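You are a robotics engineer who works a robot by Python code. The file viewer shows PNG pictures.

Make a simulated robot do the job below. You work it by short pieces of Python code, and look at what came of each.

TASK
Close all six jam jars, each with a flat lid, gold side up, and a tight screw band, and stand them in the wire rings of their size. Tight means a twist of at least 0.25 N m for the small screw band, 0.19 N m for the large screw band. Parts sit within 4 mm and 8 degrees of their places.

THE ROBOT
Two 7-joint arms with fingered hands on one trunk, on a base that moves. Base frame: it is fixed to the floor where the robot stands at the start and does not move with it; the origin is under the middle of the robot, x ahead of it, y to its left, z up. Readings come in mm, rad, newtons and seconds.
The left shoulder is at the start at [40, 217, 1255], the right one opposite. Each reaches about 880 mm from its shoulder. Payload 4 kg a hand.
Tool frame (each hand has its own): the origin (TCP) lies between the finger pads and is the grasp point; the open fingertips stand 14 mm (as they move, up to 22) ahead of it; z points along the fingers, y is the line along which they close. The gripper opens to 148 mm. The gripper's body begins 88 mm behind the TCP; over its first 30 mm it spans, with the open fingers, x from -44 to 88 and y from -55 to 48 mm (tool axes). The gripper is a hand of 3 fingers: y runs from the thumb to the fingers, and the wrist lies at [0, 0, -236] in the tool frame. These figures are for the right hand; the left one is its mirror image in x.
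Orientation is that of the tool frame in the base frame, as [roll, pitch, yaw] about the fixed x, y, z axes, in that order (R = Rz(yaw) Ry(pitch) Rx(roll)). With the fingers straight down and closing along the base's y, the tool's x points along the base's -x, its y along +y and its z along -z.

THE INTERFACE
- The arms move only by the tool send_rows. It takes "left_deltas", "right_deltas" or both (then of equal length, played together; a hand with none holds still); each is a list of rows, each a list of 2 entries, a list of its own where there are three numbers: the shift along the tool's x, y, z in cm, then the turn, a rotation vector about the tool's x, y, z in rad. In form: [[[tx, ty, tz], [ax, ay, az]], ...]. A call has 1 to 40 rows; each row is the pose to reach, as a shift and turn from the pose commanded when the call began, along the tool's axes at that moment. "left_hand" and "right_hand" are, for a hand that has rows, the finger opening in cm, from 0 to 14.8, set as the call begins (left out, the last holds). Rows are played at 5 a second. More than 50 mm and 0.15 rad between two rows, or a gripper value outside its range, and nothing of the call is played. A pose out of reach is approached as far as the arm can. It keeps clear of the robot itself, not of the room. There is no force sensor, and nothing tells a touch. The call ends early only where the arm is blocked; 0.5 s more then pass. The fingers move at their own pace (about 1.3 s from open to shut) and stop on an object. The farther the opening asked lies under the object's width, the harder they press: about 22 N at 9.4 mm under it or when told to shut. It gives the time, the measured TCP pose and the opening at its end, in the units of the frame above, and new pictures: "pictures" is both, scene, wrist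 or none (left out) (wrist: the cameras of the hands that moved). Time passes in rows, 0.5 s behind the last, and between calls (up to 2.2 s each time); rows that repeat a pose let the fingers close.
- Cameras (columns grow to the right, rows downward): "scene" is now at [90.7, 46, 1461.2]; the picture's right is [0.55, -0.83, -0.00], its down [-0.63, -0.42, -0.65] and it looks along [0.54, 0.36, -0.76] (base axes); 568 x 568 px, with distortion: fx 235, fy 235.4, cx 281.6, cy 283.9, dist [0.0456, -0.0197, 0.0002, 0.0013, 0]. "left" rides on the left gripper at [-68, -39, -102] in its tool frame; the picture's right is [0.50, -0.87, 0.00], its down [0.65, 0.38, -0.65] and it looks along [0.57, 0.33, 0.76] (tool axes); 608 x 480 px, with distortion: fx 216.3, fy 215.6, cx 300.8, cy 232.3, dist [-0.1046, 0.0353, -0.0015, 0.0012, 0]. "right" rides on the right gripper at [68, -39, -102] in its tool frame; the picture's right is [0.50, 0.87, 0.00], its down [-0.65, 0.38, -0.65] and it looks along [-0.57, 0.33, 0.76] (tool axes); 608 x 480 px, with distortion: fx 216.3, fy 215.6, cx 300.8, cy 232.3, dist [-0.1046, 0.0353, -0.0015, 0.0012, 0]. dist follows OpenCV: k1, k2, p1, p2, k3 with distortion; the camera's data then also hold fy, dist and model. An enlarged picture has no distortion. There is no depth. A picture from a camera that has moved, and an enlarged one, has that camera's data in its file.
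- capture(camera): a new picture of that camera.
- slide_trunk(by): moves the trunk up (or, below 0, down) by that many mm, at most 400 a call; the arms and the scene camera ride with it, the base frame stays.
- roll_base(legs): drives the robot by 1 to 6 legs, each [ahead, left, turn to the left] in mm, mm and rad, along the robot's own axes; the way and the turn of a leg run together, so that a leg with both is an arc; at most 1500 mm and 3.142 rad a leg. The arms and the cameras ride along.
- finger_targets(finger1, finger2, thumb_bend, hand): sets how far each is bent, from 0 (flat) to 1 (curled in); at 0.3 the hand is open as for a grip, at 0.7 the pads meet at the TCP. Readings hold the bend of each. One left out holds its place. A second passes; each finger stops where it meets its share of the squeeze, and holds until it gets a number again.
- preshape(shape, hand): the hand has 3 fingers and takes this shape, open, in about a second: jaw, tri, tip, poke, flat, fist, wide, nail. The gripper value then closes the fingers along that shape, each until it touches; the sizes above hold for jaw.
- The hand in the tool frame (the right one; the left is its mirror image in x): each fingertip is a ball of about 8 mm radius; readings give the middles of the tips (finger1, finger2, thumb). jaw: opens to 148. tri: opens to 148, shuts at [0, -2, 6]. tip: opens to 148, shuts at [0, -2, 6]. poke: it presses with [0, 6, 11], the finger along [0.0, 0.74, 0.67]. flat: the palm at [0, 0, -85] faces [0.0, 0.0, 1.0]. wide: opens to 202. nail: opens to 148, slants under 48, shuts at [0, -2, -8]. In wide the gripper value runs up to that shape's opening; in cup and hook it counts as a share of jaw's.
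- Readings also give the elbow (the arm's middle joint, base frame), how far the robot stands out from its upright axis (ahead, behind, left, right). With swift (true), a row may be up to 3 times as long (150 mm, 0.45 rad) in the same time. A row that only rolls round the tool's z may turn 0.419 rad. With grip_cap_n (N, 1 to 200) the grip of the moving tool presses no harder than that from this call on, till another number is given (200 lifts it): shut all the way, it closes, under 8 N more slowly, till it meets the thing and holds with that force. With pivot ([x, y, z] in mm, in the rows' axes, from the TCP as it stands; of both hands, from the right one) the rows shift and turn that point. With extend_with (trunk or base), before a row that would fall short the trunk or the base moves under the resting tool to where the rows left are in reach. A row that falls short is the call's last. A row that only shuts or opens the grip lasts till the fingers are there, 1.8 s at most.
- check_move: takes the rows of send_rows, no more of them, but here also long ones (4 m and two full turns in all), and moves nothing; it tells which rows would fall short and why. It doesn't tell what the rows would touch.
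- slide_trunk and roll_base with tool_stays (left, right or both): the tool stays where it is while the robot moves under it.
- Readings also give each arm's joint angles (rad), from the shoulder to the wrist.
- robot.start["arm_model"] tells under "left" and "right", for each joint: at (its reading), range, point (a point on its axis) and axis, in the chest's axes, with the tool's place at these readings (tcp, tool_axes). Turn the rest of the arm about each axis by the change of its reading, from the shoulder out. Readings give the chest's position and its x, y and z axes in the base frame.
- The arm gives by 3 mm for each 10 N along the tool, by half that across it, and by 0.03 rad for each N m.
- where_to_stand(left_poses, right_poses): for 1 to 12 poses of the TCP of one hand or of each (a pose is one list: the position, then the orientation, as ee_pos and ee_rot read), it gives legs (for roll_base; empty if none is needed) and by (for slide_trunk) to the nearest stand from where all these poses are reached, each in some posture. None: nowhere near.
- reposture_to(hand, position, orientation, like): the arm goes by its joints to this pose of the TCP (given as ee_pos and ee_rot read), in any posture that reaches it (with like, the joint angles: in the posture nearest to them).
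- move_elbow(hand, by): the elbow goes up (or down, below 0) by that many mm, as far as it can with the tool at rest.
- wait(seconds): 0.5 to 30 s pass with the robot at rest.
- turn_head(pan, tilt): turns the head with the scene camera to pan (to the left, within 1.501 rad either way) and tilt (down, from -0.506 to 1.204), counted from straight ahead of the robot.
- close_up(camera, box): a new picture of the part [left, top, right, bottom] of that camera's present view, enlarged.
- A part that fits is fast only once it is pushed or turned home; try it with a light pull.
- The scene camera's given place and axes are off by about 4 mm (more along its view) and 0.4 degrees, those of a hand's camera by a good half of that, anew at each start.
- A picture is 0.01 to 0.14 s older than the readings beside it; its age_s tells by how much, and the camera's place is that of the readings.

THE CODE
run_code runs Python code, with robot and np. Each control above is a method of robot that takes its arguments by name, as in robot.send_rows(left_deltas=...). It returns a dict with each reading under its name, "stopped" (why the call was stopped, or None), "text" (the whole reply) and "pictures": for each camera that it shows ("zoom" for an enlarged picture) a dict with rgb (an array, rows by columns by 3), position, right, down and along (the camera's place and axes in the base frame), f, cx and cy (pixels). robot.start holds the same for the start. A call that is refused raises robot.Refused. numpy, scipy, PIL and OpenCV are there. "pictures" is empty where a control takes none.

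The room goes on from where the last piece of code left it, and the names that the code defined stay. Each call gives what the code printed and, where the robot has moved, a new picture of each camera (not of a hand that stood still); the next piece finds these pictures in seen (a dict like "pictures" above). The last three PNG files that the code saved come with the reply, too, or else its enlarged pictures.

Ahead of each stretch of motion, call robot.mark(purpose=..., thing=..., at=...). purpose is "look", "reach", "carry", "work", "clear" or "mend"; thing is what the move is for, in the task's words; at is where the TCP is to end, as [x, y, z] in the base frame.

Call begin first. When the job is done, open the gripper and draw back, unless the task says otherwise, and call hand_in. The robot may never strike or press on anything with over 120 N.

Request:
begin()

```text
The code runs in /workdir/runs/start0.
time: 0.0
left_ee_pos: [347.7, 411.8, 1197.3]
left_ee_rot: [-3.141, 0.0, -3.141]
left_opening: 147.9
left_shape: jaw
left_bend: [0.3, 0.3, 0.3]
left_fingertips: [[-71.0, 41.7, 5.9], [71.2, 41.0, 6.6], [0.6, -82.0, 6.0]]
left_joint angles: [-0.119, 2.087, 0.318, 2.014, -1.604, 1.813, -1.6]
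left_elbow: [90.3, 528.6, 1437.9]
right_ee_pos: [313.9, 17.2, 1205.7]
right_ee_rot: [-3.14, -0.001, 3.141]
right_opening: 147.8
right_shape: jaw
right_bend: [0.3, 0.3, 0.3]
right_fingertips: [[71.2, 41.1, 6.0], [-71.0, 40.6, 6.0], [0.1, -82.0, 5.8]]
right_joint angles: [1.915, 0.169, -1.272, 2.016, -1.852, 2.145, 2.763]
right_elbow: [380.2, -250.3, 1388.5]
trunk travel left (down, up): [-425.0, 81.0]
robot x, y, heading: [1.0, -1.8, -0.003]
stands out: [460.0, 276.0, 612.0, 317.0]
chest position: [5.4, 2.2, 1253.4]
chest axes: [[1.0, 0.0, -0.0035], [0.0, 1.0, -0.0018], [0.0035, 0.0018, 1.0]]
head pan, tilt: [0.583, 0.855]
at 0 s; pictures: scene, right, left
```

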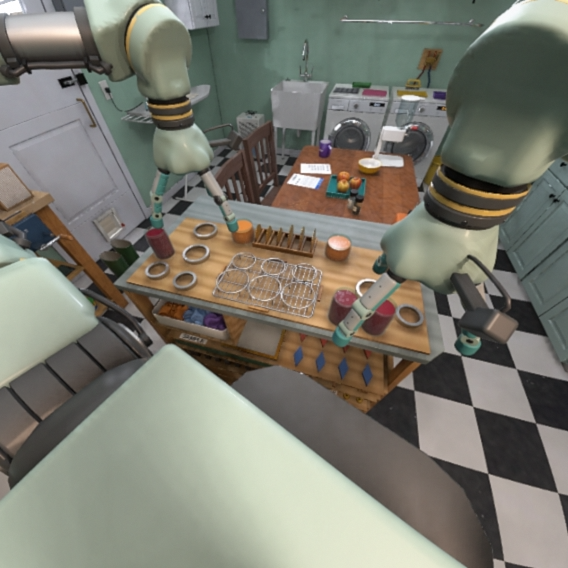

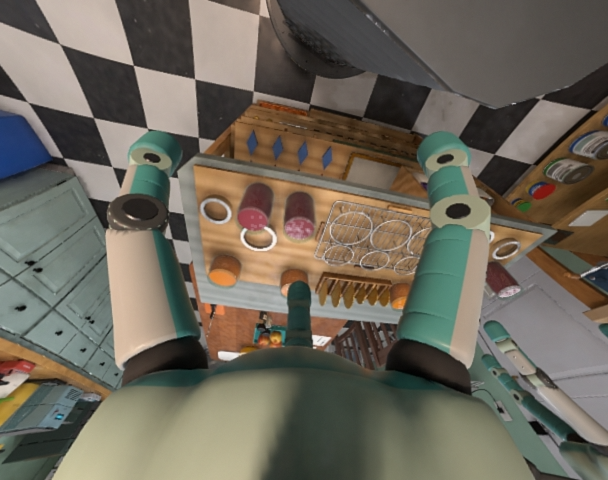

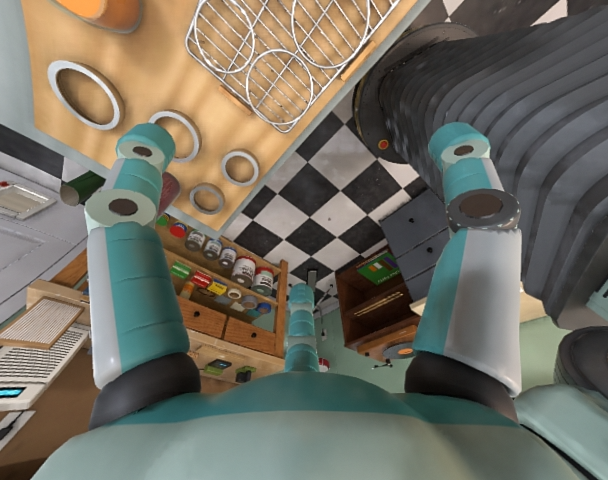

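```python
import numpy as np, cv2, json
from PIL import Image
print(robot.start.keys())
for k,v in robot.start['pictures'].items():
    print(k,{a:b for a,b in v.items() if a!='rgb'})
print(robot.start['arm_model'])
z1=robot.close_up(camera='scene',box=[130,200,260,330])
z2=robot.close_up(camera='scene',box=[205,210,335,340])
z3=robot.close_up(camera='scene',box=[310,220,440,350])
print(z1['text'])
print({a:b for a,b in z1['pictures']['zoom'].items() if a!='rgb'}, z1['pictures']['zoom']['rgb'].shape)
```

```text
dict_keys(['stopped', 'text', 'time', 'left_ee_pos', 'left_ee_rot', 'left_opening', 'left_shape', 'left_bend', 'left_fingertips', 'left_joint angles', 'left_elbow', 'right_ee_pos', 'right_ee_rot', 'right_opening', 'right_shape', 'right_bend', 'right_fingertips', 'right_joint angles', 'right_elbow', 'trunk travel left (down, up)', 'robot x, y, heading', 'stands out', 'chest position', 'chest axes', 'head pan, tilt', 'pictures', 'arm_model'])
scene {'position': array([  90.7,   46. , 1461.2]), 'right': array([ 5.509e-01, -8.346e-01, -4.000e-04]), 'down': array([-0.6323, -0.4171, -0.6529]), 'along': array([ 0.5447,  0.3599, -0.7575]), 'f': 235.0, 'cx': 281.6, 'cy': 283.9, 'fy': 235.4, 'dist': array([ 0.0456, -0.0197,  0.0002,  0.0013,  0.    ]), 'model': 'radial', 'age_s': 0.044}
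right {'position': array([ 244.6,  -22.6, 1308.3]), 'right': array([-4.996e-01,  8.662e-01, -1.000e-04]), 'down': array([0.6559, 0.3785, 0.6531]), 'along': array([ 0.5658,  0.3262, -0.7573]), 'f': 216.3, 'cx': 300.8, 'cy': 232.3, 'fy': 215.6, 'dist': array([-0.1046,  0.0353, -0.0015,  0.0012,  0.    ]), 'model': 'radial', 'age_s': 0.047}
left {'position': array([ 416.3,  371.3, 1298.9]), 'right': array([-0.4988, -0.8667,  0.0026]), 'down': array([-0.6551,  0.3789,  0.6537]), 'along': array([-0.5675,  0.3244, -0.7568]), 'f': 216.3, 'cx': 300.8, 'cy': 232.3, 'fy': 215.6, 'dist': array([-0.1046,  0.0353, -0.0015,  0.0012,  0.    ]), 'model': 'radial', 'age_s': 0.039}
{'left': {'at': [-0.11816, 2.08776, 0.31765, 2.01376, -1.60361, 1.8134, -1.59994], 'range': [[-1.15192, 2.96706], [-0.40143, 2.56563], [-2.56563, 2.56563], [0.03491, 2.51327], [-2.86234, 2.86234], [-2.86234, 2.86234], [-3.00197, 3.00197]], 'point': [[35.7, 144.1, 1.2], [35.7, 214.2, 1.3], [41.9, 309.4, 55.3], [85.6, 526.8, 186.1], [175.9, 502.8, 195.7], [337.6, 406.1, 183.2], [338.0, 406.3, 128.2]], 'axis': [[0.0, -1.0, -0.0018], [0.9934, 0.0002, -0.1145], [-0.0566, -0.8684, -0.4926], [0.2157, 0.4711, -0.8553], [-0.8564, 0.512, 0.066], [-0.0286, 0.8644, 0.5021], [-0.0061, -0.0024, 1.0]], 'slides': [False, False, False, False, False, False, False], 'tcp': [339.1, 406.7, -52.5], 'tool_axes': [[-1.0, -0.0003, -0.0061], [-0.0003, 1.0, 0.0024], [0.0061, 0.0024, -1.0]]}, 'right': {'at': [1.91428, 0.1693, -1.27182, 2.01516, -1.85232, 2.14449, 2.76216], 'range': [[-1.15192, 2.96706], [-0.40143, 2.56563], [-2.56563, 2.56563], [0.03491, 2.51327], [-2.86234, 2.86234], [-2.86234, 2.86234], [-3.00197, 3.00197]], 'point': [[35.7, -148.7, 0.7], [35.7, -218.9, 0.5], [137.2, -237.4, 37.2], [375.8, -252.4, 132.9], [370.3, -162.8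, 160.2], [303.8, 11.5, 189.9], [304.1, 11.7, 134.9]], 'axis': [[0.0, -1.0, -0.0018], [0.34, 0.0017, -0.9404], [0.927, -0.1692, 0.3349], [-0.3716, -0.2919, 0.8813], [-0.3521, 0.9227, 0.1571], [-0.8013, 0.3221, -0.5042], [0.006, 0.0027, -1.0]], 'slides': [False, False, False, False, False, False, False], 'tcp': [305.2, 12.1, -45.8], 'tool_axes': [[-1.0, 0.0001, -0.006], [0.0001, 1.0, 0.0027], [0.006, 0.0027, -1.0]]}}
4.39 times; it has an f, cx and cy of its own
{'position': array([  90.7,   46. , 1461.2]), 'right': array([ 5.509e-01, -8.346e-01, -4.000e-04]), 'down': array([-0.6323, -0.4171, -0.6529]), 'along': array([ 0.5447,  0.3599, -0.7575]), 'f': 1032.7, 'cx': 660.0, 'cy': 366.1, 'age_s': 0.044} (568, 568, 3)
at 0 s; pictures: 002_zoom.png, 003_zoom.png, 004_zoom.png
```

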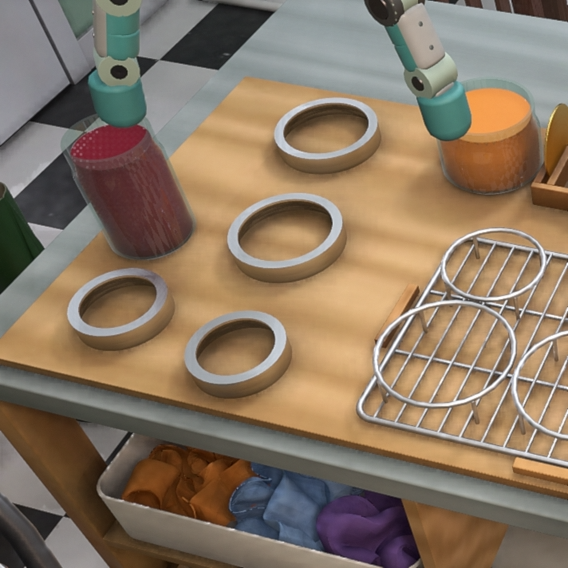

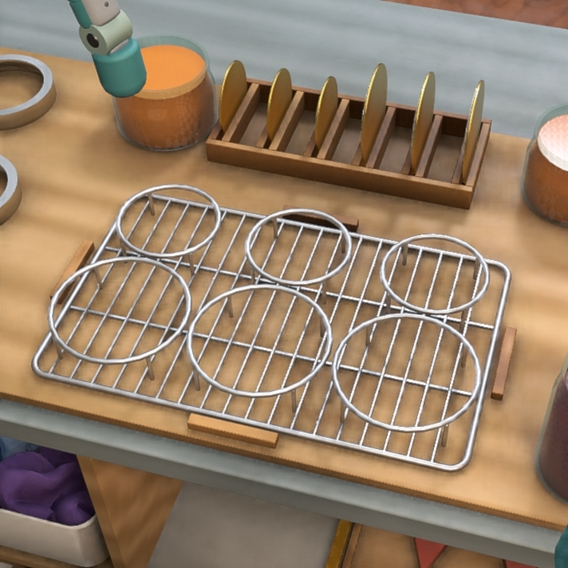

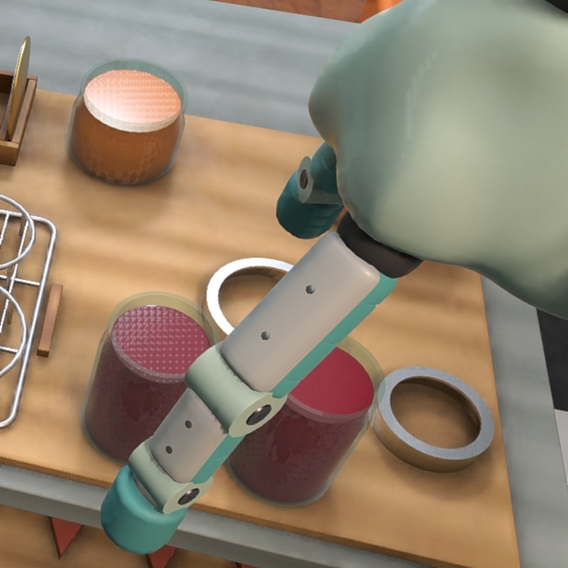

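```python
r1=robot.close_up(camera='right',box=[185,165,335,315])
r2=robot.close_up(camera='right',box=[300,180,450,330])
l1=robot.close_up(camera='left',box=[20,0,280,260])
for r in (r1,r2,l1):
    print(r['text']);print({a:b for a,b in r['pictures']['zoom'].items() if a!='rgb'}, r['pictures']['zoom']['rgb'].shape)
```

```text
3.06 times; it has an f, cx and cy of its own
{'position': array([ 244.6,  -22.6, 1308.3]), 'right': array([-4.996e-01,  8.662e-01, -1.000e-04]), 'down': array([0.6559, 0.3785, 0.6531]), 'along': array([ 0.5658,  0.3262, -0.7573]), 'f': 661.2, 'cx': 436.2, 'cy': 214.0, 'age_s': 0.047} (480, 608, 3)
3.01 times; it has an f, cx and cy of its own
{'position': array([ 244.6,  -22.6, 1308.3]), 'right': array([-4.996e-01,  8.662e-01, -1.000e-04]), 'down': array([0.6559, 0.3785, 0.6531]), 'along': array([ 0.5658,  0.3262, -0.7573]), 'f': 651.7, 'cx': 66.6, 'cy': 165.0, 'age_s': 0.047} (480, 608, 3)
1.70 times; it has an f, cx and cy of its own
{'position': array([ 416.3,  371.3, 1298.9]), 'right': array([-0.4988, -0.8667,  0.0026]), 'down': array([-0.6551,  0.3789,  0.6537]), 'along': array([-0.5675,  0.3244, -0.7568]), 'f': 368.5, 'cx': 580.1, 'cy': 427.7, 'age_s': 0.039} (480, 608, 3)
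at 0 s; pictures: 005_zoom.png, 006_zoom.png, 007_zoom.png
```

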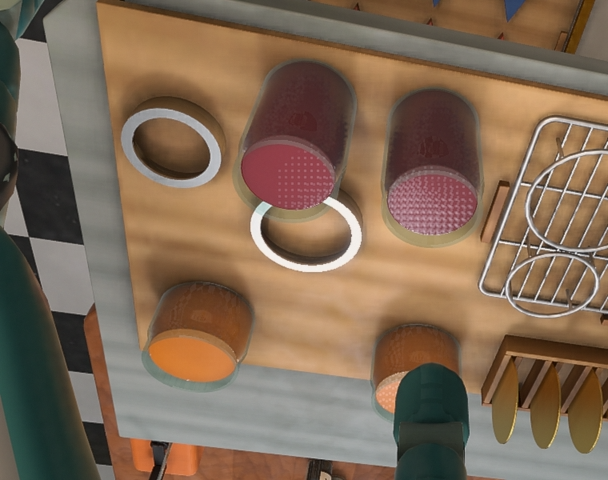

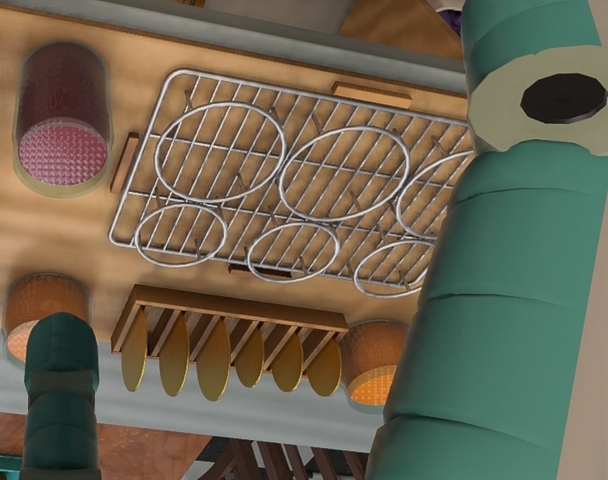

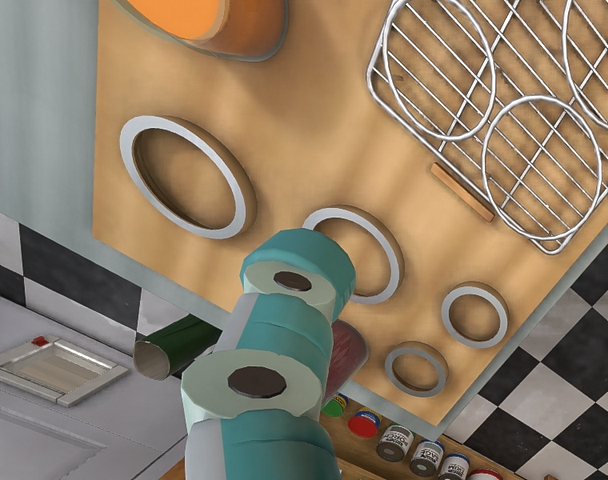

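```python
from scipy.spatial.transform import Rotation as Rot
from scipy.optimize import least_squares
def ray(p,u,v):
    if 'dist' in p and p.get('dist') is not None:
        K=np.array([[p['f'],0,p['cx']],[0,p.get('fy',p['f']),p['cy']],[0,0,1]])
        xy=cv2.undistortPointsIter(np.array([[[u,v]]],float),K,np.array(p['dist'],float),None,None,(cv2.TERM_CRITERIA_COUNT|cv2.TERM_CRITERIA_EPS,50,1e-9))[0,0]
    else:
        xy=((u-p['cx'])/p['f'],(v-p['cy'])/p['f'])
    d=np.array(p['right'])*xy[0]+np.array(p['down'])*xy[1]+np.array(p['along'])
    return np.array(p['position'],float),d/np.linalg.norm(d)
def proj(p,P):
    P=np.atleast_2d(np.array(P,float))-p['position']
    A=np.array([p['right'],p['down'],p['along']])
    q=P@np.linalg.inv(A)
    x=q[:,0]/q[:,2];y=q[:,1]/q[:,2]
    if p.get('dist') is not None:
        k1,k2,p1,p2,k3=p['dist'];r2=x*x+y*y
        s=1+k1*r2+k2*r2**2+k3*r2**3
        x,y=x*s+2*p1*x*y+p2*(r2+2*x*x),y*s+p1*(r2+2*y*y)+2*p2*x*y
    return np.stack([p['cx']+p['f']*x,p['cy']+p.get('fy',p['f'])*y],1)
def onz(p,u,v,z):
    o,d=ray(p,u,v);return o+d*(z-o[2])/d[2]
def tri(obs):
    A=np.zeros((3,3));b=np.zeros(3)
    rs=[ray(p,u,v) for p,u,v in obs]
    for o,d in rs:
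        M=np.eye(3)-np.outer(d,d);A+=M;b+=M@o
    P=np.linalg.solve(A,b)
    return P.round(1),[round(float(np.linalg.norm(np.cross(P-o,d))),1) for o,d in rs]
Z=lambda r:r['pictures']['zoom']
s1,s2,s3,R1,R2,L1=map(Z,(z1,z2,z3,r1,r2,l1))
print('board corner far left',tri([(s1,246,77),(L1,92,235)]))
print('band far-left top',tri([(s1,327,127),(L1,182,177)]))
print('band s1',tri([(s1,236,346),(L1,472,316)]))
print('band s2',tri([(s1,118,301),(L1,414,372)]))
print('band right',tri([(s3,436,411),(R1,172,146)]))
print('ringL1',tri([(s2,120,311),(L1,543,167)]))
print('ringS1',tri([(s2,170,221),(L1,439,67)]))
print('ringL3',tri([(s2,406,371),(R2,220,151)]))
print('ringS3',tri([(s2,436,273),(R2,180,234)]))
print('ringL2',tri([(s2,260,340),(R2,344,174)]))
print('ringS2',tri([(s2,299,246),(R2,294,252)]))
print('jam',tri([(s3,160,341),(R1,432,203)]))
print('lid top 6',tri([(s2,482,81),(R2,133,392)]))
print('lid top 4',tri([(s2,381,64),(R2,214,402)]))
print('lid top 1',tri([(s2,237,60),(R2,327,397)]))
print('rack corner',tri([(s2,473,194),(R2,134,292)]))
```

```text
board corner far left (array([569.1, 819.7, 912.2]), [0.9, 0.9])
band far-left top (array([544.8, 684.5, 925.5]), [2.1, 2.1])
band s1 (array([328.5, 553.5, 927.1]), [1.9, 1.9])
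band s2 (array([310.4, 656.8, 929. ]), [1.3, 1.3])
band right (array([597. , -50.7, 896.7]), [3.3, 3.3])
ringL1 (array([397.4, 416.9, 939.4]), [4.4, 4.4])
ringS1 (array([482.7, 446.3, 939.7]), [2.3, 2.3])
ringL3 (array([459.6, 234.5, 931.1]), [2.6, 2.6])
ringS3 (array([548.7, 263.1, 929.7]), [1.9, 1.9])
ringL2 (array([426.7, 327.5, 935.6]), [1.6, 1.6])
ringS2 (array([512.6, 355.8, 936.1]), [1.6, 1.6])
jam (array([481.4, 110.6, 984.6]), [1.4, 1.4])
lid top 6 (array([703.1, 314.4, 981.4]), [0.1, 0.1])
lid top 4 (array([676.1, 389.3, 983.8]), [0.0, 0.0])
lid top 1 (array([632.2, 498.2, 970.2]), [0.8, 0.8])
rack corner (array([656.7, 290.1, 908.2]), [3.1, 3.1])
at 0 s; pictures: none, as the robot has not moved
```

```python
a=robot.close_up(camera='scene',box=[240,205,325,290])
b=robot.close_up(camera='right',box=[310,260,400,330])
c=robot.close_up(camera='right',box=[195,180,290,255])
za,zb,zc=Z(a),Z(b),Z(c)
for r in (a,b,c): print(r['text'])
def up(p,box,s,name):
    im=Image.fromarray(p['rgb']).crop(box); im=im.resize((im.width*s,im.height*s),Image.LANCZOS); im.save(name)
up(za,(40,100,520,360),2,'a.png'); up(zb,(0,0,608,480),2,'b.png'); up(zc,(0,0,608,480),2,'c.png')
```

```text
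6.69 times; it has an f, cx and cy of its own
6.45 times; it has an f, cx and cy of its own
6.18 times; it has an f, cx and cy of its own
at 0 s; pictures: a.png, b.png, c.png
```

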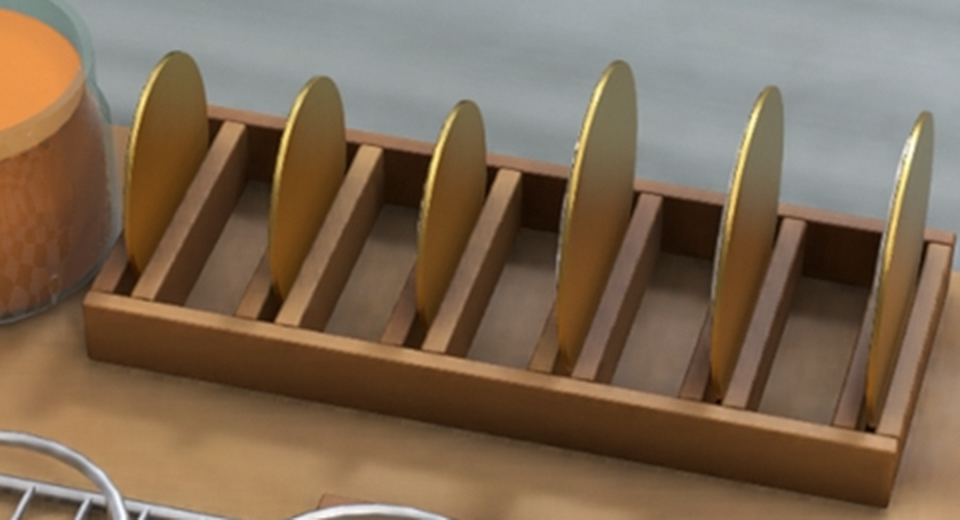

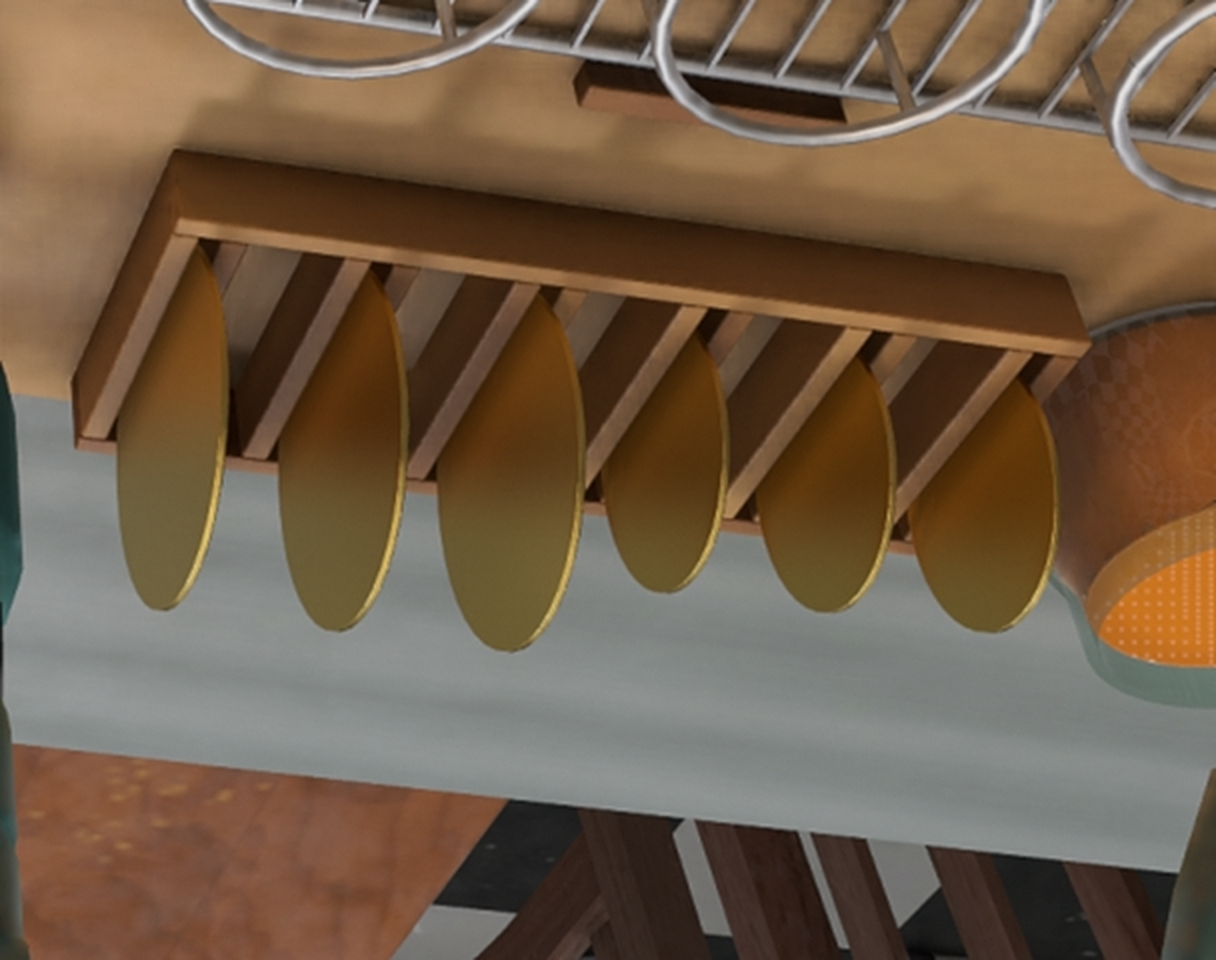

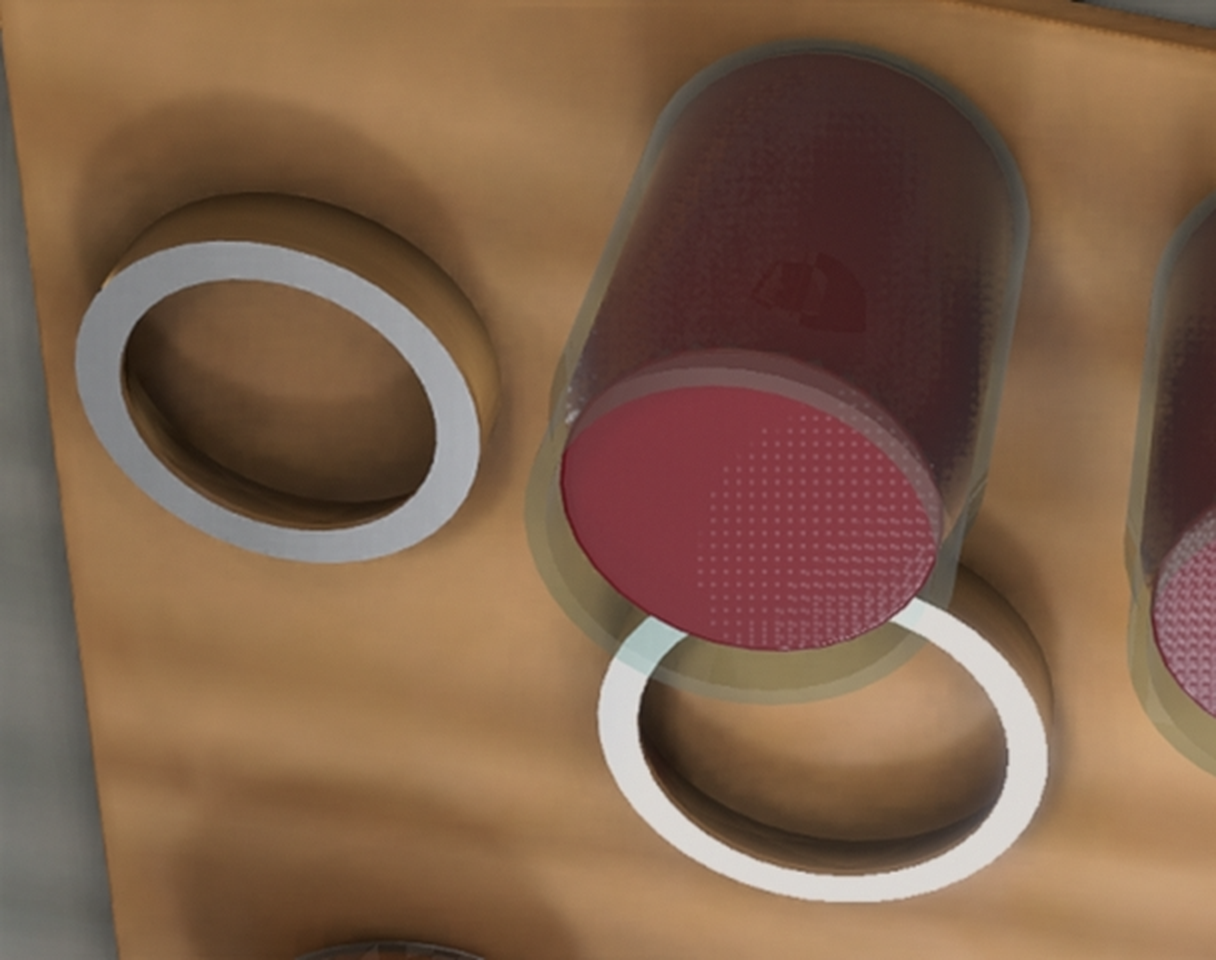

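```python
from scipy.ndimage import map_coordinates, gaussian_filter
CAL={'scene':np.zeros(6),'left':np.zeros(6),'right':np.zeros(6)}
def tag(p,cam):
    p=dict(p);p['cam']=cam;return p
def cor(p,cal=None):
    c=(cal or CAL)[p['cam']]
    A=np.array([p['right'],p['down'],p['along']],float).T
    U,_,Vt=np.linalg.svd(A);A=U@Vt
    B=A@Rot.from_rotvec(c[3:]).as_matrix()
    q=dict(p);q['position']=np.array(p['position'])+A@c[:3];q['right'],q['down'],q['along']=B.T
    return q
def zoom(cam,box):
    return tag(Z(robot.close_up(camera=cam,box=[int(round(x)) for x in box])),cam)
def circ(c,r,n=(0,0,1),N=120,t=None):
    n=np.array(n,float);n/=np.linalg.norm(n)
    a=np.cross([0,1,0],n) if abs(n[2])>.7 else np.cross([0,0,1],n); a/=np.linalg.norm(a);b=np.cross(n,a)
    if t is None:t=np.arange(N)*2*np.pi/N
    return np.array(c,float)+r*(np.outer(np.cos(t),a)+np.outer(np.sin(t),b))
def cdist(pc,pts,c,r,n=(0,0,1)):
    # signed px distance of pts to projected circle
    q=proj(pc,circ(c,r,n,N=240));q2=np.roll(q,-1,0)
    m=(q+q2)/2;i=np.argmin(((pts[:,None]-m[None])**2).sum(2),1)
    t=(q2-q)[i];t/=np.linalg.norm(t,axis=1)[:,None]
    d=pts-m[i];return d[:,0]*t[:,1]-d[:,1]*t[:,0]
def edges(p,c,r,n=(0,0,1),w=4,mode='abs',N=120,thr=4,sig=1.0,t=None):
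    pc=cor(p);P=circ(c,r,n,N,t);q=proj(pc,P);qo=proj(pc,np.array(c)+(P-c)*1.01)
    tt=(np.arange(N)*2*np.pi/N if t is None else t)
    tg=proj(pc,circ(c,r,n,N,tt+.01))-q;tg/=np.linalg.norm(tg,axis=1)[:,None]
    nr=np.stack([tg[:,1],-tg[:,0]],1);nr*=np.sign((nr*(qo-q)).sum(1))[:,None]
    im=gaussian_filter(p['rgb'].astype(float),(sig,sig,0));H,W=im.shape[:2]
    s=np.arange(-w,w+.01,.25);out=[]
    for k in range(len(q)):
        xy=q[k]+s[:,None]*nr[k]
        if xy.min()<2 or xy[:,0].max()>W-3 or xy[:,1].max()>H-3:continue
        pr=np.stack([map_coordinates(im[...,j],[xy[:,1],xy[:,0]],order=1) for j in range(3)],1)
        g=np.gradient(gaussian_filter(pr,(2,0),mode='nearest'),.25,axis=0)
        if mode=='abs':sc=np.linalg.norm(g,axis=1)
        elif mode=='b-':sc=-g[:,2]
        elif mode=='b+':sc=g[:,2]
        elif mode=='ridge':sc=gaussian_filter(pr[:,2]-.6*pr[:,0],4,mode='nearest');sc=sc-np.median(sc)
        else: sc=g@np.array(mode,float)
        i=np.argmax(sc)
        if sc[i]>thr and 1<i<len(s)-2:out.append(xy[i])
    return np.array(out).reshape(-1,2)
def fitc(p,c,r,mode='abs',ws=(8,4,2.5),fixr=False,**kw):
    c=np.array(c,float);pc=cor(p)
    for w in ws:
        e=edges(p,c,r,w=w,mode=mode,**kw)
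        f=lambda x:cdist(pc,e,[x[0],x[1],c[2]],r if fixr else x[2])
        s=least_squares(f,[c[0],c[1],r],loss='cauchy',f_scale=w/6)
        c[:2]=s.x[:2];r=r if fixr else s.x[2]
    res=f(s.x);ok=abs(res)<1.2
    return c,r,e[ok],float(np.std(res[ok]))
def draw(p,items,name=None,s=1,box=None):
    im=np.ascontiguousarray(p['rgb'].copy());im=cv2.resize(im,None,fx=s,fy=s,interpolation=cv2.INTER_CUBIC);pc=cor(p)
    for it in items:
        it=np.array(it,float)
        q=it if it.shape[-1]==2 else proj(pc,it)
        for u,v in np.atleast_2d(q):
            if abs(u)<5000 and abs(v)<5000: cv2.circle(im,(int(round((u+.5)*s-.5)),int(round((v+.5)*s-.5))),1,(0,255,0) if it.shape[-1]==3 else (255,0,255),-1)
    if box: im=im[box[1]*s:box[3]*s,box[0]*s:box[2]*s]
    if name:Image.fromarray(im).save(name)
    return im
s1,s2,s3,za=[tag(p,'scene') for p in (s1,s2,s3,za)];R1,R2,zb,zc=[tag(p,'right') for p in (R1,R2,zb,zc)];L1=tag(L1,'left')
OBS=[]
def band_obs(name,p,u,v,r0,z=918):
    c=onz(cor(p),u,v,z)
    c1,ro,e1,sd1=fitc(p,c,r0,'b-');c2,ri,e2,sd2=fitc(p,c1,ro-8,'b+',ws=(5,3,2))
    print(name,p['cam'],c1.round(1),round(ro,1),len(e1),round(sd1,2),'|',c2.round(1),round(ri,1),len(e2),round(sd2,2))
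    return [(name,'o',p,e1),(name,'i',p,e2)]
new=[]
for a in [('bL1',s1,327,127,45),('bL2',s1,286,228,45),('bS1',s1,236,346,37),('bS2',s1,118,301,37),('bL1',L1,182,177,45),('bL2',L1,352,254,45),('bS1',L1,472,316,37),('bS2',L1,414,372,37),('bS3',s3,436,411,37),('bS3',zc,139,200,37),('bL3',zc,411,369,42)]:
    new+=band_obs(*a)
for nm,p in (('a.png',s1),('b.png',L1),('c.png',zc)):
    draw(p,[o[3] for o in new if o[2] is p],nm)
```

```text
bL1 scene [550.2 697.1 918. ] 44.0 120 0.18 | [550.1 697.  918. ] 36.0 120 0.08
bL2 scene [438.  628.1 918. ] 44.0 120 0.16 | [437.8 627.9 918. ] 36.0 120 0.09
bS1 scene [331.9 565.1 918. ] 34.9 120 0.17 | [331.8 564.9 918. ] 27.0 120 0.06
bS2 scene [314.7 671.9 918. ] 34.9 119 0.26 | [314.6 671.6 918. ] 26.9 120 0.16
bL1 left [544.7 690.1 918. ] 44.4 120 0.07 | [544.7 690.  918. ] 36.6 120 0.17
bL2 left [431.4 620.  918. ] 44.4 86 0.17 | [431.3 620.1 918. ] 36.7 95 0.28
bS1 left [324. 556. 918.] 35.2 116 0.19 | [324.1 556.  918. ] 27.4 120 0.13
bS2 left [306.2 663.5 918. ] 35.2 86 0.19 | [306.4 663.3 918. ] 27.2 120 0.19
bS3 scene [581.4 -45.4 918. ] 34.6 120 0.18 | [581.4 -45.3 918. ] 26.8 120 0.15
bS3 right [578.6 -49.9 918. ] 34.8 119 0.16 | [578.6 -49.9 918. ] 27.2 120 0.12
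bL3 right [605.7  65.6 918. ] 44.0 98 0.18 | [605.7  65.5 918. ] 36.3 100 0.18
at 0 s; pictures: a.png, b.png, c.png
```

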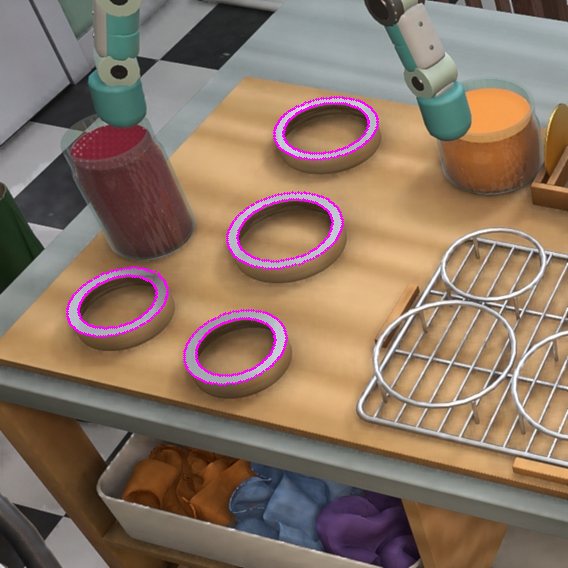

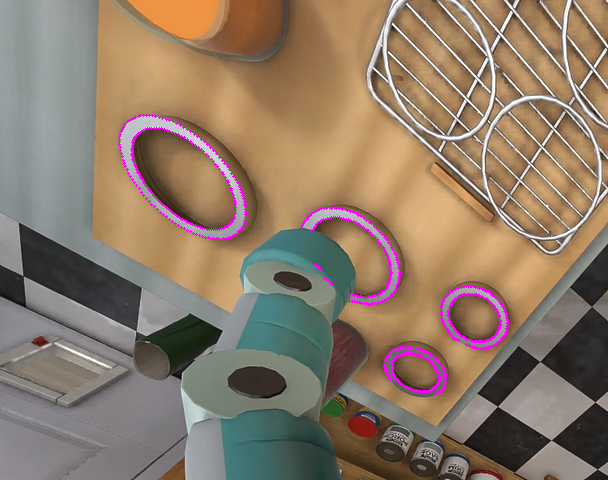

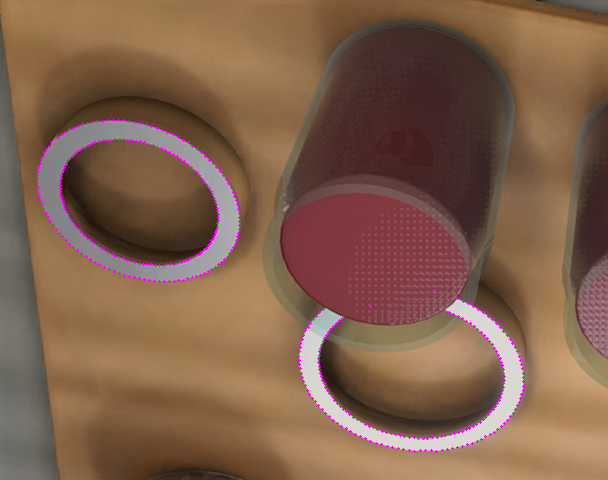

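```python
OBS+=new
def ring_obs(name,p,u,v,r0,z=930):
    c=onz(cor(p),u,v,z)
    c1,r,e,sd=fitc(p,c,r0,'ridge',ws=(7,4,3),thr=3)
    print(name,p['cam'],c1.round(1),round(r,1),len(e),round(sd,2))
    return [(name,'o',p,e)]
new=[]
for a in [('rL1',s2,120,311,47),('rL1',L1,543,167,47),('rS1',s2,170,221,38),('rS1',L1,439,67,38),('rL3',s2,406,371,47),('rL3',R2,220,151,47),('rS3',s2,436,273,38),('rS3',R2,180,234,38),('rL2',s2,260,340,47),('rL2',R2,344,174,47),('rS2',s2,299,246,38),('rS2',R2,294,252,38)]:
    new+=ring_obs(*a)
for nm,p in (('a.png',s2),('b.png',L1),('c.png',R2)):
    draw(p,[o[3] for o in new if o[2] is p],nm)
```

```text
rL1 scene [403.1 429.8 930. ] 47.3 119 0.3
rL1 left [396.3 418.7 930. ] 48.1 117 0.35
rS1 scene [489.5 457.8 930. ] 37.2 118 0.28
rS1 left [484.4 447.7 930. ] 37.9 97 0.27
rL3 scene [465.1 237.3 930. ] 47.2 118 0.31
rL3 right [461.5 235.5 930. ] 47.7 120 0.31
rS3 scene [551.4 265.5 930. ] 37.1 118 0.29
rS3 right [548.6 263.5 930. ] 37.6 119 0.25
rL2 scene [434.1 333.5 930. ] 47.3 120 0.33
rL2 right [430.3 332.6 930. ] 47.7 120 0.26
rS2 scene [520.5 361.5 930. ] 37.1 120 0.25
rS2 right [517.4 360.7 930. ] 37.6 120 0.29
at 0 s; pictures: a.png, b.png, c.png
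```

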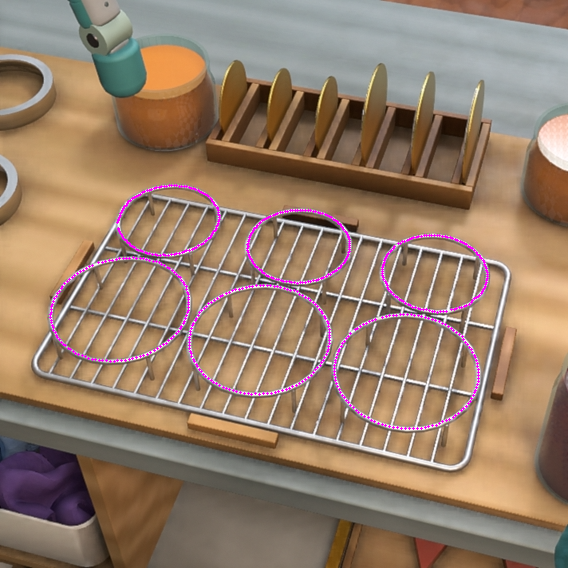

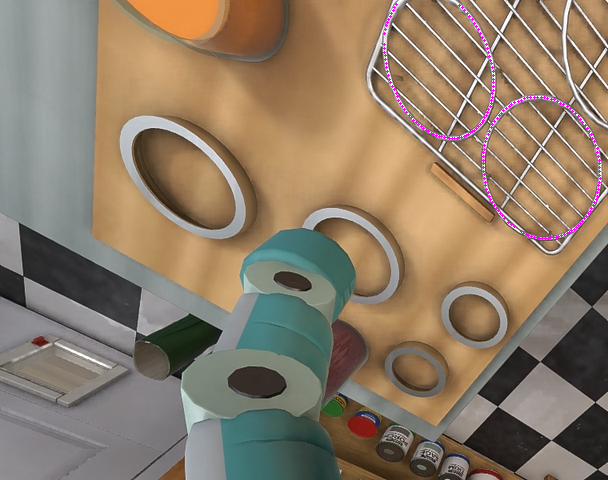

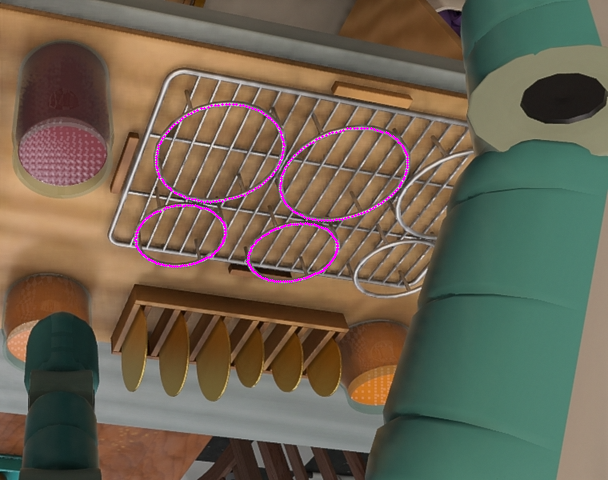

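```python
def camrays(p,e):
    if p.get('dist') is not None:
        K=np.array([[p['f'],0,p['cx']],[0,p.get('fy',p['f']),p['cy']],[0,0,1]])
        xy=cv2.undistortPointsIter(e.reshape(-1,1,2).astype(float),K,np.array(p['dist'],float),None,None,(3,50,1e-9))[:,0]
    else: xy=(e-[p['cx'],p['cy']])/p['f']
    d=np.c_[xy,np.ones(len(xy))];return d/np.linalg.norm(d,axis=1)[:,None]
def axes(p):
    A=np.array([p['right'],p['down'],p['along']],float).T
    U,_,Vt=np.linalg.svd(A);return U@Vt
PAR={'z_b':921.,'z_r':933.,'ro_bL':44.,'ri_bL':36.,'ro_bS':35.,'ri_bS':27.,'ro_rL':47.5,'ro_rS':37.5}
XY={}
def keys(name,kind):
    if name[0] in 'br': return 'z_'+name[0],'r'+kind+'_'+name[:2]
    return 'z'+kind+'_'+name[:2],'r'+kind+'_'+name[:2]
VIEW={}
def vkey(p): return (p['cam'],)+tuple(np.round(p['position'],1))+tuple(np.round(p['along'],3))
def bundle(obs,verbose=True):
    names=sorted({o[0] for o in obs});views=sorted({vkey(o[2]) for o in obs})
    pk=sorted({k for o in obs for k in keys(o[0],o[1])})
    D=[]
    for name,kind,p,e in obs:
        e=e[::max(1,len(e)//24)]
        if name not in XY:
            z=PAR[keys(name,kind)[0]];P=np.array([onz(cor(p),u,v,z) for u,v in e])
            s=np.linalg.lstsq(np.c_[2*P[:,:2],np.ones(len(P))],(P[:,:2]**2).sum(1),rcond=None)[0];XY[name]=s[:2]
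        D.append((names.index(name),[pk.index(k) for k in keys(name,kind)],['scene','left','right'].index(p['cam']),views.index(vkey(p)),np.array(p['position'],float),axes(p),camrays(p,e)))
    n0=18;n1=n0+6*len(views);n2=n1+len(pk)
    sc=np.array([1,1,1,1e-3,1e-3,1e-3])
    x0=np.r_[np.concatenate([CAL[c]/sc for c in ('scene','left','right')]),np.zeros(n1-n0),[PAR[k] for k in pk],np.concatenate([XY[n] for n in names])]
    pri=np.r_[[3,3,5,6,6,6],[1.8,1.8,3,3.5,3.5,3.5]*2,[.4,.4,.4,.8,.8,.8]*len(views)]
    def f(x):
        out=[x[:n1]/pri]
        for ni,(zi,ri),ci,vi,o,A,d in D:
            c=(x[ci*6:ci*6+6]+x[n0+vi*6:n0+vi*6+6])*sc
            oo=o+A@c[:3];dd=d@(A@Rot.from_rotvec(c[3:]).as_matrix()).T
            t=(x[n1+zi]-oo[2])/dd[:,2];P=oo[:2]+dd[:,:2]*t[:,None]-x[n2+2*ni:n2+2*ni+2]
            rr=np.linalg.norm(P,axis=1);nr=P/rr[:,None]
            k=1/np.sqrt(1+((nr*dd[:,:2]).sum(1)/dd[:,2])**2)
            out.append((rr-x[n1+ri])*k/(.15+t*6e-4))
        return np.concatenate(out)
    s=least_squares(f,x0,method='lm')
    x=s.x;sd=np.sqrt(np.diag(np.linalg.inv(s.jac.T@s.jac)))
    for i,c in enumerate(('scene','left','right')):
        CAL[c]=x[i*6:i*6+6]*sc
        if verbose:print(c,x[i*6:i*6+6].round(1),'+-',sd[i*6:i*6+6].round(1))
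    for i,k in enumerate(pk):PAR[k]=x[n1+i]
    for i,n in enumerate(names):XY[n]=x[n2+2*i:n2+2*i+2]
    for i,v in enumerate(views):VIEW[v]=x[n0+6*i:n0+6*i+6]
    if verbose:
        print({k:(round(x[n1+i],1),round(sd[n1+i],1)) for i,k in enumerate(pk)})
        print({n:XY[n].round(1).tolist() for n in names}, 'sd xy',sd[n2:].mean().round(1))
        print('rms',np.sqrt(np.mean(s.fun[n1:]**2)).round(2),'view max',np.abs(x[n0:n1].reshape(-1,6)).max(0).round(1))
np.set_printoptions(suppress=True,linewidth=160,legacy='1.25') if np.__version__>='2' else np.set_printoptions(suppress=True,linewidth=160)
OBS+=new
bundle(OBS)
```

```text
scene [ 1.2  1.3 -4.1 -1.4  1.5 -1.9] +- [1.6 1.6 2.6 1.4 1.9 1.9]
left [ 0.4 -0.7  2.8 -3.4 -3.2  1. ] +- [1.8 1.5 1.7 1.9 2.1 2.1]
right [ 0.6  1.6 -0.4  0.2 -0.2 -2.7] +- [1.5 1.5 1.9 1.8 2.  1.9]
{'ri_bL': (35.5, 0.2), 'ri_bS': (26.5, 0.2), 'ro_bL': (43.1, 0.3), 'ro_bS': (34.2, 0.2), 'ro_rL': (46.4, 0.3), 'ro_rS': (36.5, 0.2), 'z_b': (927.8, 2.7), 'z_r': (940.6, 2.6)}
{'bL1': [539.6, 681.5], 'bL2': [429.5, 614.0], 'bL3': [598.7, 64.6], 'bS1': [325.3, 552.1], 'bS2': [308.2, 656.7], 'bS3': [572.6, -48.4], 'rL1': [395.0, 418.5], 'rL2': [425.8, 324.2], 'rL3': [456.3, 229.8], 'rS1': [480.1, 446.3], 'rS2': [510.6, 351.8], 'rS3': [541.3, 257.5]} sd xy 2.1
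rms 0.37 view max [0.  0.1 0.  0.2 0.2 0.1]
at 0 s; pictures: none, as the robot has not moved
```

```python
j1=zoom('scene',[305,270,385,350]); j2=zoom('scene',[300,210,380,290]); j3=zoom('right',[265,180,345,250]); j4=zoom('right',[185,230,275,300])
j5=zoom('scene',[205,195,285,275]); j6=zoom('scene',[120,205,200,285])
def grid(p,box,s=2,step=20):
    im=cv2.resize(p['rgb'][box[1]:box[3],box[0]:box[2]],None,fx=s,fy=s,interpolation=cv2.INTER_CUBIC)
    for u in range((box[0]//step+1)*step,box[2],step):
        x=int((u-box[0]+.5)*s);cv2.line(im,(x,0),(x,6),(255,255,0),1)
        if u%(2*step)==0:cv2.putText(im,str(u),(x-12,18),0,.4,(255,255,0),1)
    for v in range((box[1]//step+1)*step,box[3],step):
        y=int((v-box[1]+.5)*s);cv2.line(im,(0,y),(6,y),(255,255,0),1)
        if v%(2*step)==0:cv2.putText(im,str(v),(8,y+4),0,.4,(255,255,0),1)
    return im
def hcat(ims,name):
    H=max(i.shape[0] for i in ims)
    Image.fromarray(np.hstack([np.pad(i,((0,H-i.shape[0]),(0,4),(0,0))) for i in ims])).save(name)
hcat([grid(j1,(120,120,420,420)),grid(j2,(130,130,430,430))],'a.png')
hcat([grid(j3,(100,50,420,450)),grid(j4,(130,130,430,430))],'b.png')
hcat([grid(j5,(130,130,430,430)),grid(j6,(130,130,430,430))],'c.png')
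```

```text
at 0 s; pictures: a.png, b.png, c.png
```

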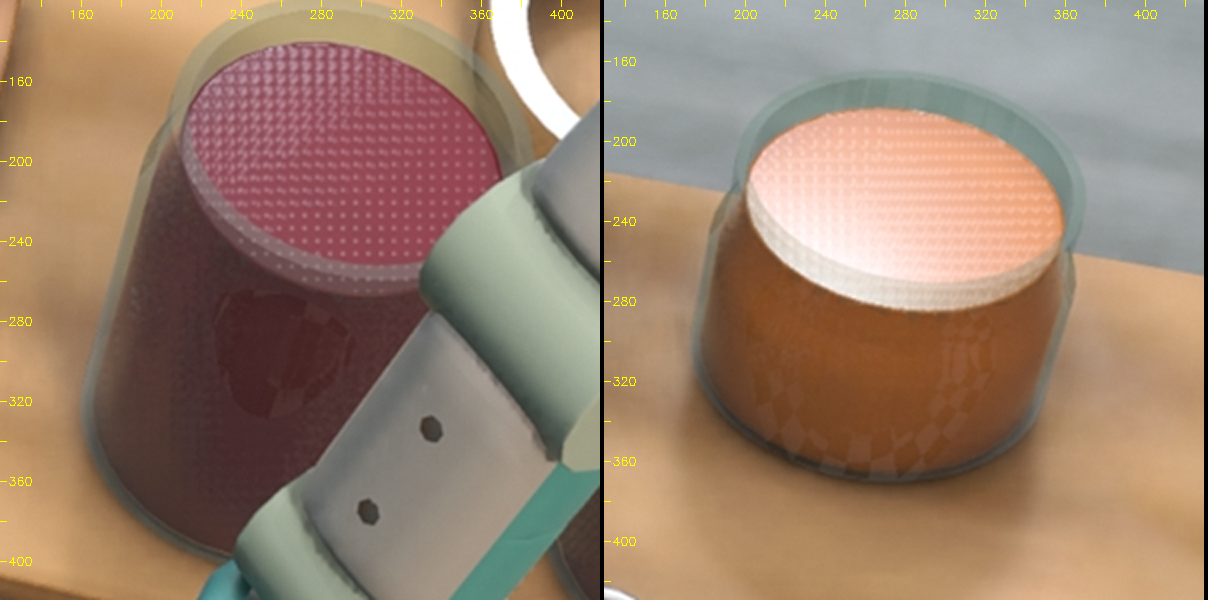

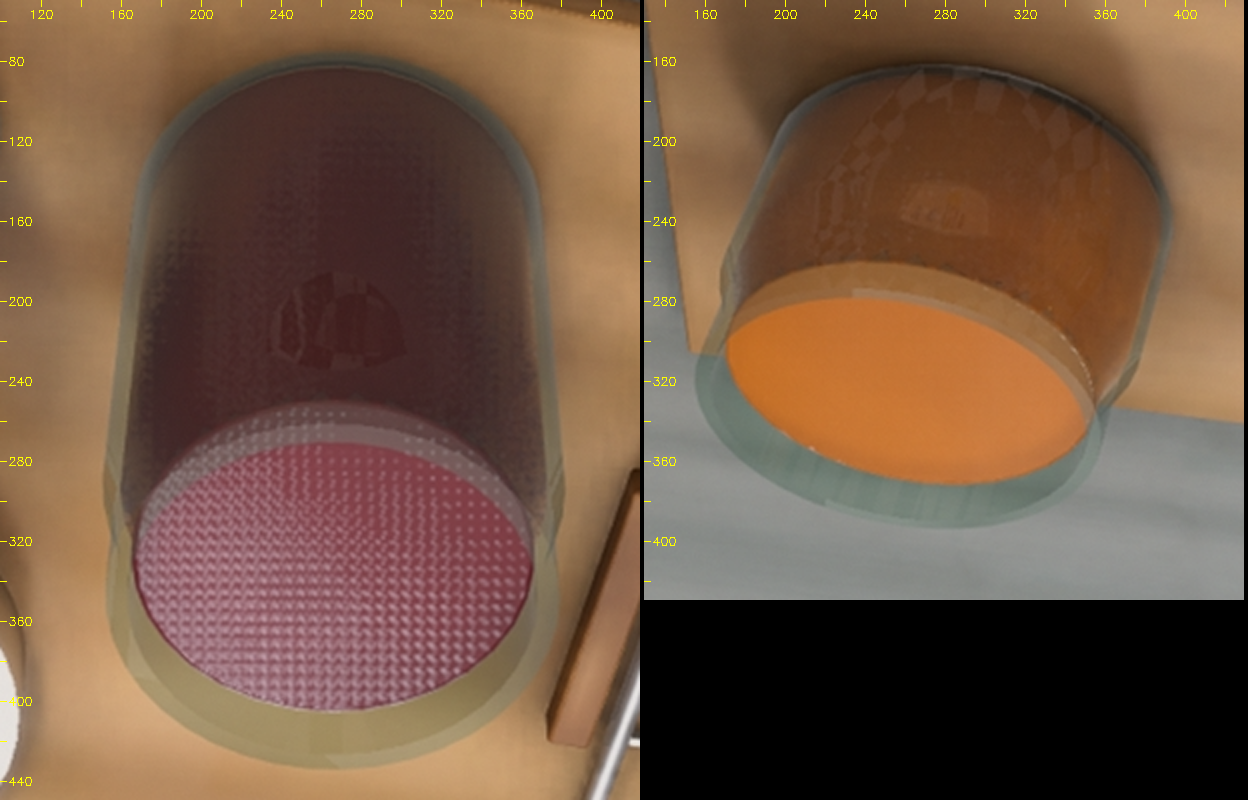

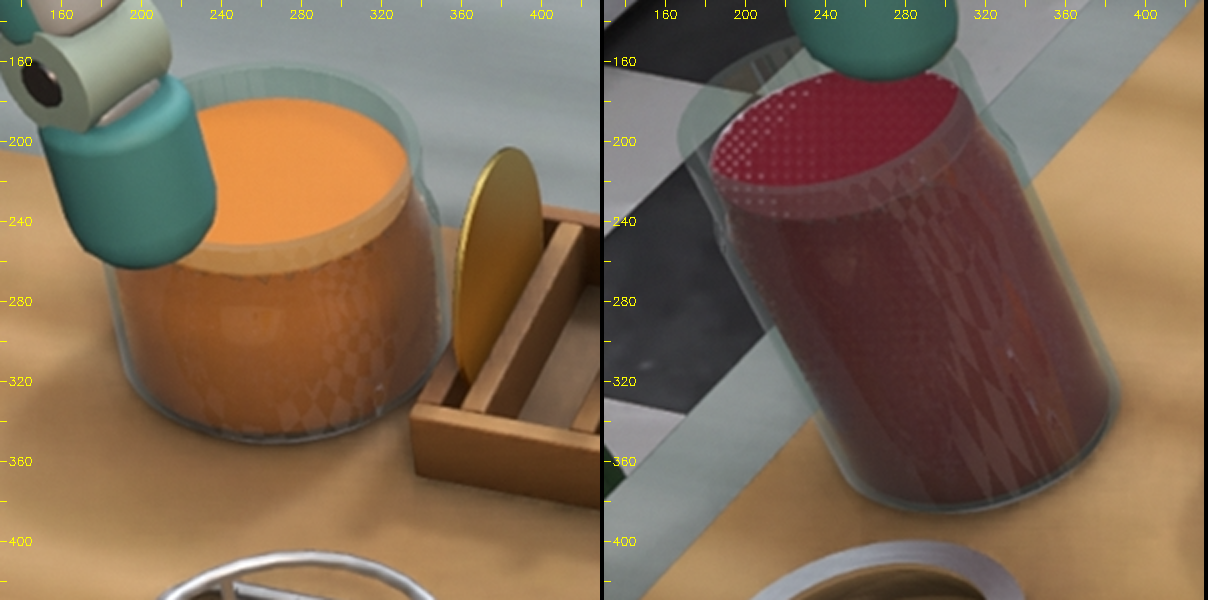

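```python
def zfit(p,pts,xy,r,z0):
    s=least_squares(lambda x:cdist(cor(p),np.array(pts,float),[xy[0],xy[1],x[0]],r),[z0]);return s.x[0].round(1),s.fun.round(1)
print('band bottom',zfit(zc,[(128,96),(100,100),(170,102),(210,126)],XY['bS3'],PAR['ro_bS'],912))
print('band bottom',zfit(s1,[(232,397),(260,391),(210,393)],XY['bS1'],PAR['ro_bS'],912))
print('band bottom',zfit(s1,[(280,282),(310,277),(255,279)],XY['bL2'],PAR['ro_bL'],912))
def jarfit(views,c0,z0,h0,R0):
    def f(x):
        out=[]
        for p,bot,top,inn in views:
            pc=cor(p)
            out+=list(cdist(pc,np.array(bot,float),[x[0],x[1],z0],x[3]))
            out+=list(cdist(pc,np.array(top,float),[x[0],x[1],x[2]],x[4]))
            out+=list(cdist(pc,np.array(inn,float),[x[0],x[1],x[2]],x[5]))
        return np.array(out)
    s=least_squares(f,[c0[0],c0[1],z0+h0,R0,R0-2,R0-5]);print(s.x.round(1),s.fun.round(1));return s.x
for z0 in (912,):
    jarfit([(j3,[(265,76),(220,84),(310,83),(185,109),(350,111)],[(265,434),(200,418),(330,416),(153,348),(379,348)],[(265,270),(215,280),(320,282)]),
        (j1,[(162,325),(177,366),(210,390)],[(295,121),(245,128),(350,142),(213,158),(380,177)],[(305,252),(250,237)])],(478,108),z0,90,33)
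    jarfit([(j2,[(272,372),(220,362),(320,359),(180,329),(344,336)],[(275,165),(225,173),(330,177),(196,206),(369,228)],[(290,271),(230,252),(335,263)])],(700,220),z0,60,42)
    jarfit([(j4,[(275,161),(220,174),(340,176),(385,215)],[(285,394),(220,384),(155,320),(340,378),(175,358)],[(235,278),(190,286),(300,292)])],(750,0),z0,60,42)
    jarfit([(j5,[(262,351),(215,341),(315,341)],[(270,161),(230,167),(315,173),(338,200)],[(255,252),(305,240),(230,250)])],(600,550),z0,60,42)
    jarfit([(j6,[(303,386),(265,378),(350,374),(380,350)],[(166,195),(180,170),(210,154),(313,170)],[(215,223),(260,214),(295,194)])],(380,720),z0,90,33)
```

```text
band bottom (912.2, array([ 0.2,  0.6, -1.3,  0.7]))
band bottom (913.2, array([ 0.2, -0.9,  1.1]))
band bottom (912.3, array([ 0.6, -0.7,  0.1]))
[ 471.1  105.1 1006.1   31.3   30.3   27.9] [ 1.3 -0.4 -0.4 -1.5 -2.1 -1.5 -1.2  0.5  0.4 -3.1  0.2  0.8 -0.5 -0.6  0.8  4.2  0.8  2.4  0.1  3.  -0.2  0.9 -1.6]
[702.3 220.8 970.7  41.5  39.3  37.3] [-0.  -1.   1.8 -0.4 -0.5  0.8  0.5 -1.3  0.1 -0.1 -0.7  0.6  0.1]
[748.7  28.9 970.7  40.8  39.4  37.5] [ 0.2  0.1 -0.1 -0.2  0.2 -0.3 -0.1  0.3 -0.2 -0.2  0.4 -0.2]
[598.9 549.3 966.7  45.2  39.1  37. ] [ 0.   0.  -0.  -0.7 -0.   0.9 -0.2  0.1 -0.3  0.2]
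[ 378.9  713.3 1006.5   30.7   30.6   28. ] [ 0.7  0.3  0.  -0.9 -0.2 -1.1  1.4  0.2 -0.6  0.7  0. ]
at 0 s; pictures: none, as the robot has not moved
```

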